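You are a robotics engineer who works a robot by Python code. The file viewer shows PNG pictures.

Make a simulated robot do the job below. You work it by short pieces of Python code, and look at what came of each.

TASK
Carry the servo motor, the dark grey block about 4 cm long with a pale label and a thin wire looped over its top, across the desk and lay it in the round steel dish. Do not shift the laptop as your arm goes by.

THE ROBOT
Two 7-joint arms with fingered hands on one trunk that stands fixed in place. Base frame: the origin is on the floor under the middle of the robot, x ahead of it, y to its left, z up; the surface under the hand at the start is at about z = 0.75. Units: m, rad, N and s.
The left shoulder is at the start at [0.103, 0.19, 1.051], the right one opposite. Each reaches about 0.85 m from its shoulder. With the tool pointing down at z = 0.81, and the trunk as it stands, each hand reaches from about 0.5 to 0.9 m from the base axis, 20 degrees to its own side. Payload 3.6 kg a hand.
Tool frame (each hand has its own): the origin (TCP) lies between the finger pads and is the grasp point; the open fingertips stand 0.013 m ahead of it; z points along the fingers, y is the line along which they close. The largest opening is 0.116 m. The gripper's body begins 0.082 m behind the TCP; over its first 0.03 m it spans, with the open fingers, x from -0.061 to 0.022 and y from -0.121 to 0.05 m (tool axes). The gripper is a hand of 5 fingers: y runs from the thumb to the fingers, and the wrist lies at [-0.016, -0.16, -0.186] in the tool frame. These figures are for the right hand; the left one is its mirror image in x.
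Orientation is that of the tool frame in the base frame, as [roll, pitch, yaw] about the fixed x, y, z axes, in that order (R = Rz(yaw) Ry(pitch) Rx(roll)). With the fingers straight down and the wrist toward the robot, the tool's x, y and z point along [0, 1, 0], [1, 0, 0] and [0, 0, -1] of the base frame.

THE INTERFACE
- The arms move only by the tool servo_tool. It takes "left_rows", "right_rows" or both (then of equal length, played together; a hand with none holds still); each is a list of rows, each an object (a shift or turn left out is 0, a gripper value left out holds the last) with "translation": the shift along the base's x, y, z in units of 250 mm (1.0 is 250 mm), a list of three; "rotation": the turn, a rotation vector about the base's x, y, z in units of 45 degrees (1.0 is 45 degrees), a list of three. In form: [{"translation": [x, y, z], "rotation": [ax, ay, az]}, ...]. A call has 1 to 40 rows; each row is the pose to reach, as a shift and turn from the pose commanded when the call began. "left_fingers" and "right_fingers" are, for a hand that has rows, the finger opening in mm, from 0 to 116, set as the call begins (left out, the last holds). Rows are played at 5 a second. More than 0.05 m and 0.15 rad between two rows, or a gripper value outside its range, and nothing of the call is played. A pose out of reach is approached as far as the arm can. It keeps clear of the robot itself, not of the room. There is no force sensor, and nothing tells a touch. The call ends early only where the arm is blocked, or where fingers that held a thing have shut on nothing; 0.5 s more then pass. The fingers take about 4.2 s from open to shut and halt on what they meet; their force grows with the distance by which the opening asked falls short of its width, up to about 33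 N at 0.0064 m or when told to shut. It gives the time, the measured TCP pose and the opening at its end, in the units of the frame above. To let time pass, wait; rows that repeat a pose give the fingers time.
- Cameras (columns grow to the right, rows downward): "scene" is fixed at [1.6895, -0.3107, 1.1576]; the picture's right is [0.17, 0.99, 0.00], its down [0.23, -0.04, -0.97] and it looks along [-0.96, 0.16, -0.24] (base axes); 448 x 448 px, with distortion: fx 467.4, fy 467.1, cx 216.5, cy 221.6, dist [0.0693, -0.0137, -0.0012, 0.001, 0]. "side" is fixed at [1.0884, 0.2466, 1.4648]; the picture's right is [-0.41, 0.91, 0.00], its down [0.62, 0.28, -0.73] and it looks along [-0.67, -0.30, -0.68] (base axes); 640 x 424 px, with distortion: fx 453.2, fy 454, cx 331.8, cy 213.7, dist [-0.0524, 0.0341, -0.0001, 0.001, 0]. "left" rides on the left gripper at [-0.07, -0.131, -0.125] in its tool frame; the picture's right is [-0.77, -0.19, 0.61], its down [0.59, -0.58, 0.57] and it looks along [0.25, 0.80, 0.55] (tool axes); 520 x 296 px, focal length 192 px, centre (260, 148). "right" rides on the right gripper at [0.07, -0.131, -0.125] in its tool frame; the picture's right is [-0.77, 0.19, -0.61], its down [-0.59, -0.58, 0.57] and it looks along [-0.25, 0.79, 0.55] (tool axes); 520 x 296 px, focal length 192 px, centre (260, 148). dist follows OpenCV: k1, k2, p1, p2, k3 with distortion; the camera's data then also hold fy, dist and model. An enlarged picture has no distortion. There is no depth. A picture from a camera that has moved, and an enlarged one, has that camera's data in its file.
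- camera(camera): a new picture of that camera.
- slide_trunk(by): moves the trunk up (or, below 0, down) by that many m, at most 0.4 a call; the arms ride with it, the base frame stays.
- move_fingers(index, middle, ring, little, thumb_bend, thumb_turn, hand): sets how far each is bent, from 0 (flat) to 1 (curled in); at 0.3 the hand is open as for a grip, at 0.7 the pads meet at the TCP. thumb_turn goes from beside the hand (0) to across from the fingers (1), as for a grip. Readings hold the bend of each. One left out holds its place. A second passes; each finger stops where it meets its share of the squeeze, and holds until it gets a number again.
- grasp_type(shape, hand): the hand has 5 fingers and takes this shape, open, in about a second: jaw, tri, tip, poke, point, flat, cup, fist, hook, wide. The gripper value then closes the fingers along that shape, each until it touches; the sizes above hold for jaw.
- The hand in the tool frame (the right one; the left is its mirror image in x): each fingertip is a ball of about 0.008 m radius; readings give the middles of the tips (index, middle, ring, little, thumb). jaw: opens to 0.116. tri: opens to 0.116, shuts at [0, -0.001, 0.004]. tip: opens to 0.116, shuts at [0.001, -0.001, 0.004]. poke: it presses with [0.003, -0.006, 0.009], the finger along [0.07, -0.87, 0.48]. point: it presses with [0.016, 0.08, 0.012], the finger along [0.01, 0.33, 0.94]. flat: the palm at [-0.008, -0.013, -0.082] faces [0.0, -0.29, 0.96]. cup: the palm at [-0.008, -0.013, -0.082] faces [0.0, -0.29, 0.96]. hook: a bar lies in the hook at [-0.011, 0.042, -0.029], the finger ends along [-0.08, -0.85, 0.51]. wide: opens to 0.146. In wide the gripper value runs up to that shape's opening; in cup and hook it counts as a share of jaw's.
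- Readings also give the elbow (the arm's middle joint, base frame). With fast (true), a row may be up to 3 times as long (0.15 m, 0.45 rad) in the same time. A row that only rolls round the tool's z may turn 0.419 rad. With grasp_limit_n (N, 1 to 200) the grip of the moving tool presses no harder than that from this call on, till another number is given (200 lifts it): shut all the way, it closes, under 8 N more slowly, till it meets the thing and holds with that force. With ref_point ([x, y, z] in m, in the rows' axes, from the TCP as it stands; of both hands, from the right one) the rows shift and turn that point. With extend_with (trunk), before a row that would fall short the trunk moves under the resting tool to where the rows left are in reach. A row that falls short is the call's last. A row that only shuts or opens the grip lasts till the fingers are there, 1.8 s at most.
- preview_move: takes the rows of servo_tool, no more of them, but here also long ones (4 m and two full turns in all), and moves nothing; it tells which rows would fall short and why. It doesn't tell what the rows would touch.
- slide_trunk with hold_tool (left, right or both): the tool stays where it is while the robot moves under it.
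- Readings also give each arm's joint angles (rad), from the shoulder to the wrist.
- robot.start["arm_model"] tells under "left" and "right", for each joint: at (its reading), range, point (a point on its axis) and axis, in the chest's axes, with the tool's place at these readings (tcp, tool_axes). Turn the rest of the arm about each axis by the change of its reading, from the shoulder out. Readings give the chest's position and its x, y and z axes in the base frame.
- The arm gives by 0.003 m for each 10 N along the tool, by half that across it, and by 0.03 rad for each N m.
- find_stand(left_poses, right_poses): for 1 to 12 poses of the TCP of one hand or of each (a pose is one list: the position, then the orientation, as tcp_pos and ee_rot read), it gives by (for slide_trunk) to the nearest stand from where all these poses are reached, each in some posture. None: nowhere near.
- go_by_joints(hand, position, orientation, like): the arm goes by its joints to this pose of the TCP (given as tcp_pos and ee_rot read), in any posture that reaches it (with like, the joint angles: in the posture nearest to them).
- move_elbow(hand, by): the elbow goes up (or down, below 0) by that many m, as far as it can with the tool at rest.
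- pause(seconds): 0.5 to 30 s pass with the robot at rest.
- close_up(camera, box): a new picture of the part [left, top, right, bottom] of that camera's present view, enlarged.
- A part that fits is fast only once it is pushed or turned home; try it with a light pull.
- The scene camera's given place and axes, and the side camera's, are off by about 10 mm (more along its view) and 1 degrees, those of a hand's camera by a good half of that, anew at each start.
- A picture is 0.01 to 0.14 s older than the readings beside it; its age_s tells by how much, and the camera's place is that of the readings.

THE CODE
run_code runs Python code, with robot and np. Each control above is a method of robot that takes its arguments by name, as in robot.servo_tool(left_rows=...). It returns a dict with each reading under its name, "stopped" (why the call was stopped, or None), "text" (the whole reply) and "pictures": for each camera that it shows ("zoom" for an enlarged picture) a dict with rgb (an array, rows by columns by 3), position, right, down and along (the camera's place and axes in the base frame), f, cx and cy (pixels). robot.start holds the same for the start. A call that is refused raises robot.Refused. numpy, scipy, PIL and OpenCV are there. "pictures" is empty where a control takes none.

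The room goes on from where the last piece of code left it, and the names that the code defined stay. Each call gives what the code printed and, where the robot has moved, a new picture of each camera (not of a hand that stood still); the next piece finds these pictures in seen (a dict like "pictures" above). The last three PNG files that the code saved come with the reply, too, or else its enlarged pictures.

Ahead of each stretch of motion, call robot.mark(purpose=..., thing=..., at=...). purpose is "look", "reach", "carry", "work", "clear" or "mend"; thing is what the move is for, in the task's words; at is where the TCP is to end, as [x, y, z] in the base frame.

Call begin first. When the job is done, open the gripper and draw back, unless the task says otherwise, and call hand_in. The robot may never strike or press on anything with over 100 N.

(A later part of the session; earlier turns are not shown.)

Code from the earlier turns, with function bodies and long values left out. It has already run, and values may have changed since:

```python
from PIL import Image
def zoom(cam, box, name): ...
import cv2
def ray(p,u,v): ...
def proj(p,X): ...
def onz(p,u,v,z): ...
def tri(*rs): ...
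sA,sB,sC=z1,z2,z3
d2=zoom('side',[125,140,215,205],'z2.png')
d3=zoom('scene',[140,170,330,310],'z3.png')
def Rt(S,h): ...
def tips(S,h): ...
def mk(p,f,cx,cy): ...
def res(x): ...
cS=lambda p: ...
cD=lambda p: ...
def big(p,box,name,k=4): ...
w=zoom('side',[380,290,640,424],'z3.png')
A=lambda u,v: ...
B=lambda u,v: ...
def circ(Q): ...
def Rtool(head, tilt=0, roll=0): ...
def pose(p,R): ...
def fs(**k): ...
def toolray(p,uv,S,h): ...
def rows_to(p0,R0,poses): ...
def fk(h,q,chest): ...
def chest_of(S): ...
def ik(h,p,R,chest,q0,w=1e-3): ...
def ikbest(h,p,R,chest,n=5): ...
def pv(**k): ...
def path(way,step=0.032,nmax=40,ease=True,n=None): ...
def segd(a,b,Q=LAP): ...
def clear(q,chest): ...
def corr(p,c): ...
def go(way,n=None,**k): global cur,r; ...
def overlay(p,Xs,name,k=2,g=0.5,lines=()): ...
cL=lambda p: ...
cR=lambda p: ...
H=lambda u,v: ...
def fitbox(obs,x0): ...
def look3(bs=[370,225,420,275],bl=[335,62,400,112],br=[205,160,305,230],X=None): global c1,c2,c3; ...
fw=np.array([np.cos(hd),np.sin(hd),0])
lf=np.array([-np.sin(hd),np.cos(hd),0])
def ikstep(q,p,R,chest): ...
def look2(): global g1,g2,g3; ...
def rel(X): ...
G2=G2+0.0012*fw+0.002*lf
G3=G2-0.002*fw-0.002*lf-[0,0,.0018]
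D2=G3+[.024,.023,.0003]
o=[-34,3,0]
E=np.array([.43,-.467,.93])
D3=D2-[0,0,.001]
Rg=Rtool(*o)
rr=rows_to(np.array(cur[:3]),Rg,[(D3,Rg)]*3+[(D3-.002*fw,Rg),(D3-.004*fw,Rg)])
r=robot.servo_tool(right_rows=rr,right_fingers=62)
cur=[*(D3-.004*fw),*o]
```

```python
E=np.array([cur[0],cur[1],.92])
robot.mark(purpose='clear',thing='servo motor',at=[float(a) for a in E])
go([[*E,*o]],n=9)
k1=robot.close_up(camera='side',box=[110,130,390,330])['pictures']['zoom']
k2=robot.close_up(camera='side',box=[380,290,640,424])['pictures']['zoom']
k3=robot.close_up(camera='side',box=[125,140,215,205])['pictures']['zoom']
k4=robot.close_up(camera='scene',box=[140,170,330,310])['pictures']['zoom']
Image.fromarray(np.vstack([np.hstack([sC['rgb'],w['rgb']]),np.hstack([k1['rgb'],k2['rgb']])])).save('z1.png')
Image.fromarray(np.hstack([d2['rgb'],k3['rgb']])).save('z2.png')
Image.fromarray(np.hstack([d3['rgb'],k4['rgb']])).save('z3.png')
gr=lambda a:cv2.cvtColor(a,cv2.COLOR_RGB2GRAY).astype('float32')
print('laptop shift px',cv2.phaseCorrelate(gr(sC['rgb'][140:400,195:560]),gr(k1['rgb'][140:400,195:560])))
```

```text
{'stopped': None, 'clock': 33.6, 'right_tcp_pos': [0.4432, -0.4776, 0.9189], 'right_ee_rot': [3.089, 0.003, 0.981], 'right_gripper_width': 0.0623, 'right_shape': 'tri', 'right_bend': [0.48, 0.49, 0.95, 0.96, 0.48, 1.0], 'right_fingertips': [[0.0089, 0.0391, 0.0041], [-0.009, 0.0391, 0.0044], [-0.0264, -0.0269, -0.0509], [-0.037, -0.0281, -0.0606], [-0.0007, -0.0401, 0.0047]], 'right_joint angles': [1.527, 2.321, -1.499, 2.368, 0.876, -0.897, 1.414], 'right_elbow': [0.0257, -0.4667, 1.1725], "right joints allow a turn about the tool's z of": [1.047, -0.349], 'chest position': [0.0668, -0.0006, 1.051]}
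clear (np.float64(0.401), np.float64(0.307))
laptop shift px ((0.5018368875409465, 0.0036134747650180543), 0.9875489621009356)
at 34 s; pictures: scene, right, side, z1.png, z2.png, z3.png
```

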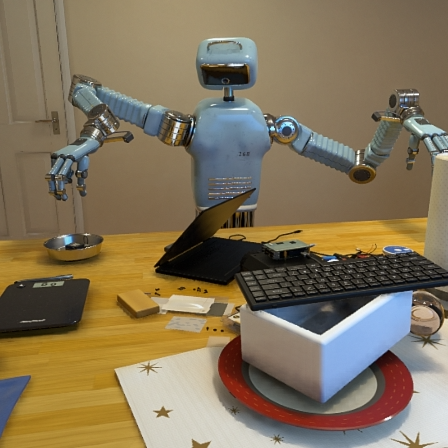

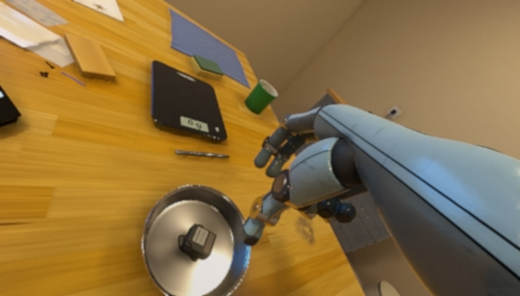

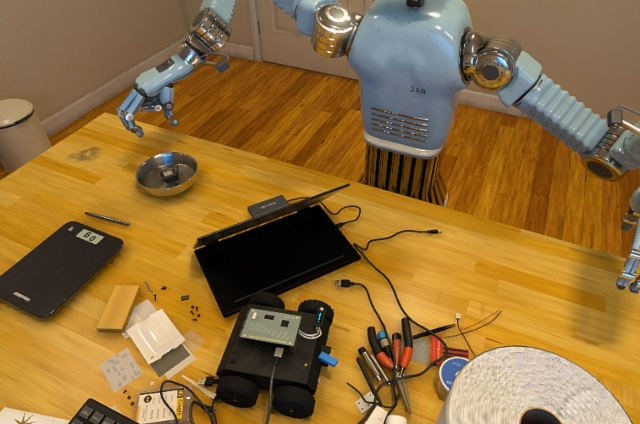

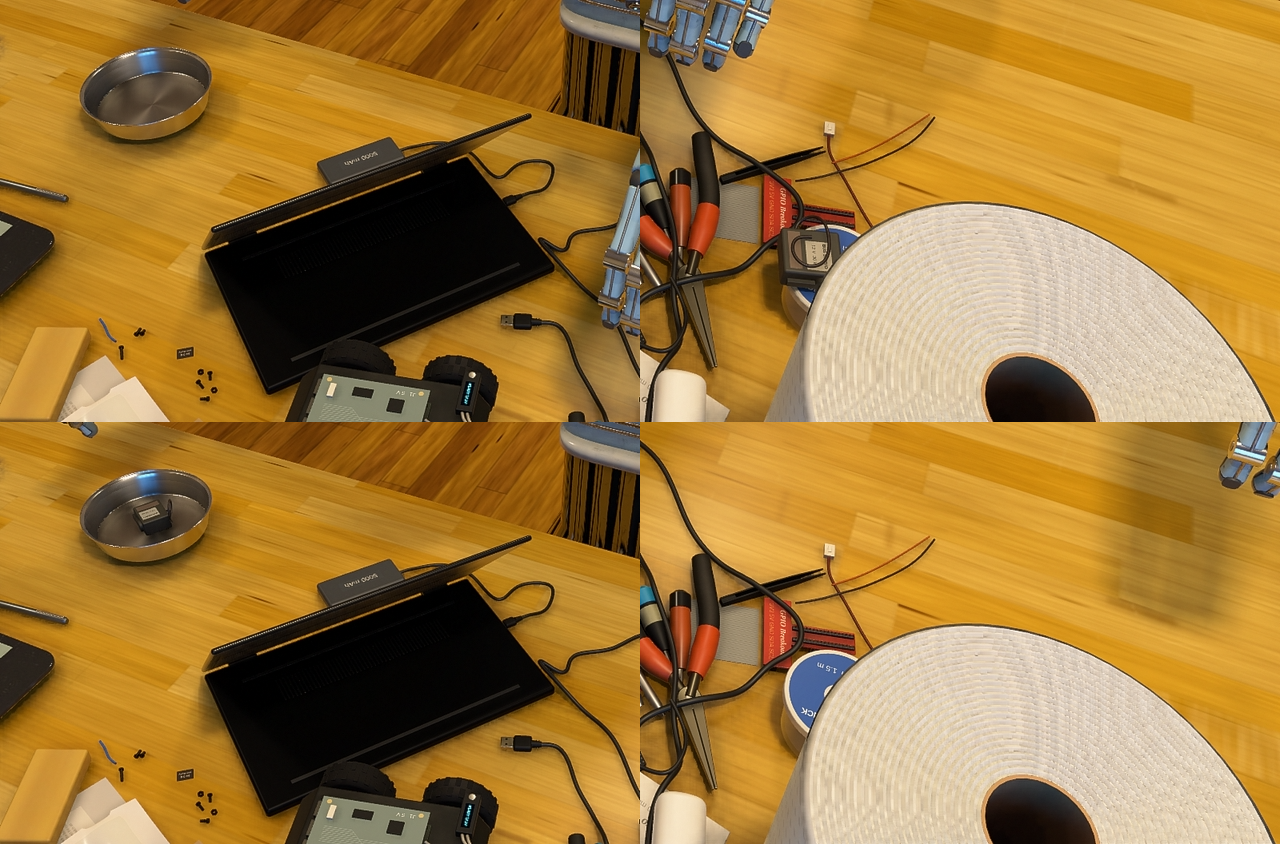

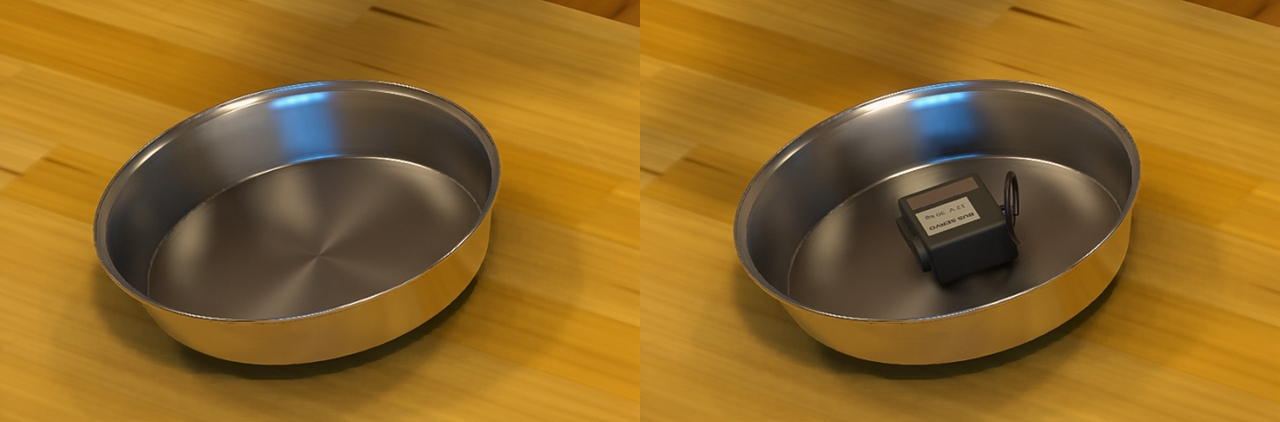

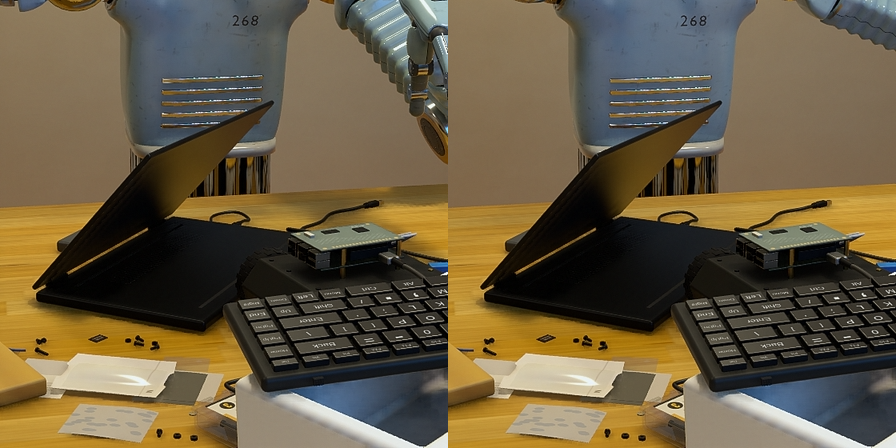

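Request:
hand_in()

```text
Handed in.
```

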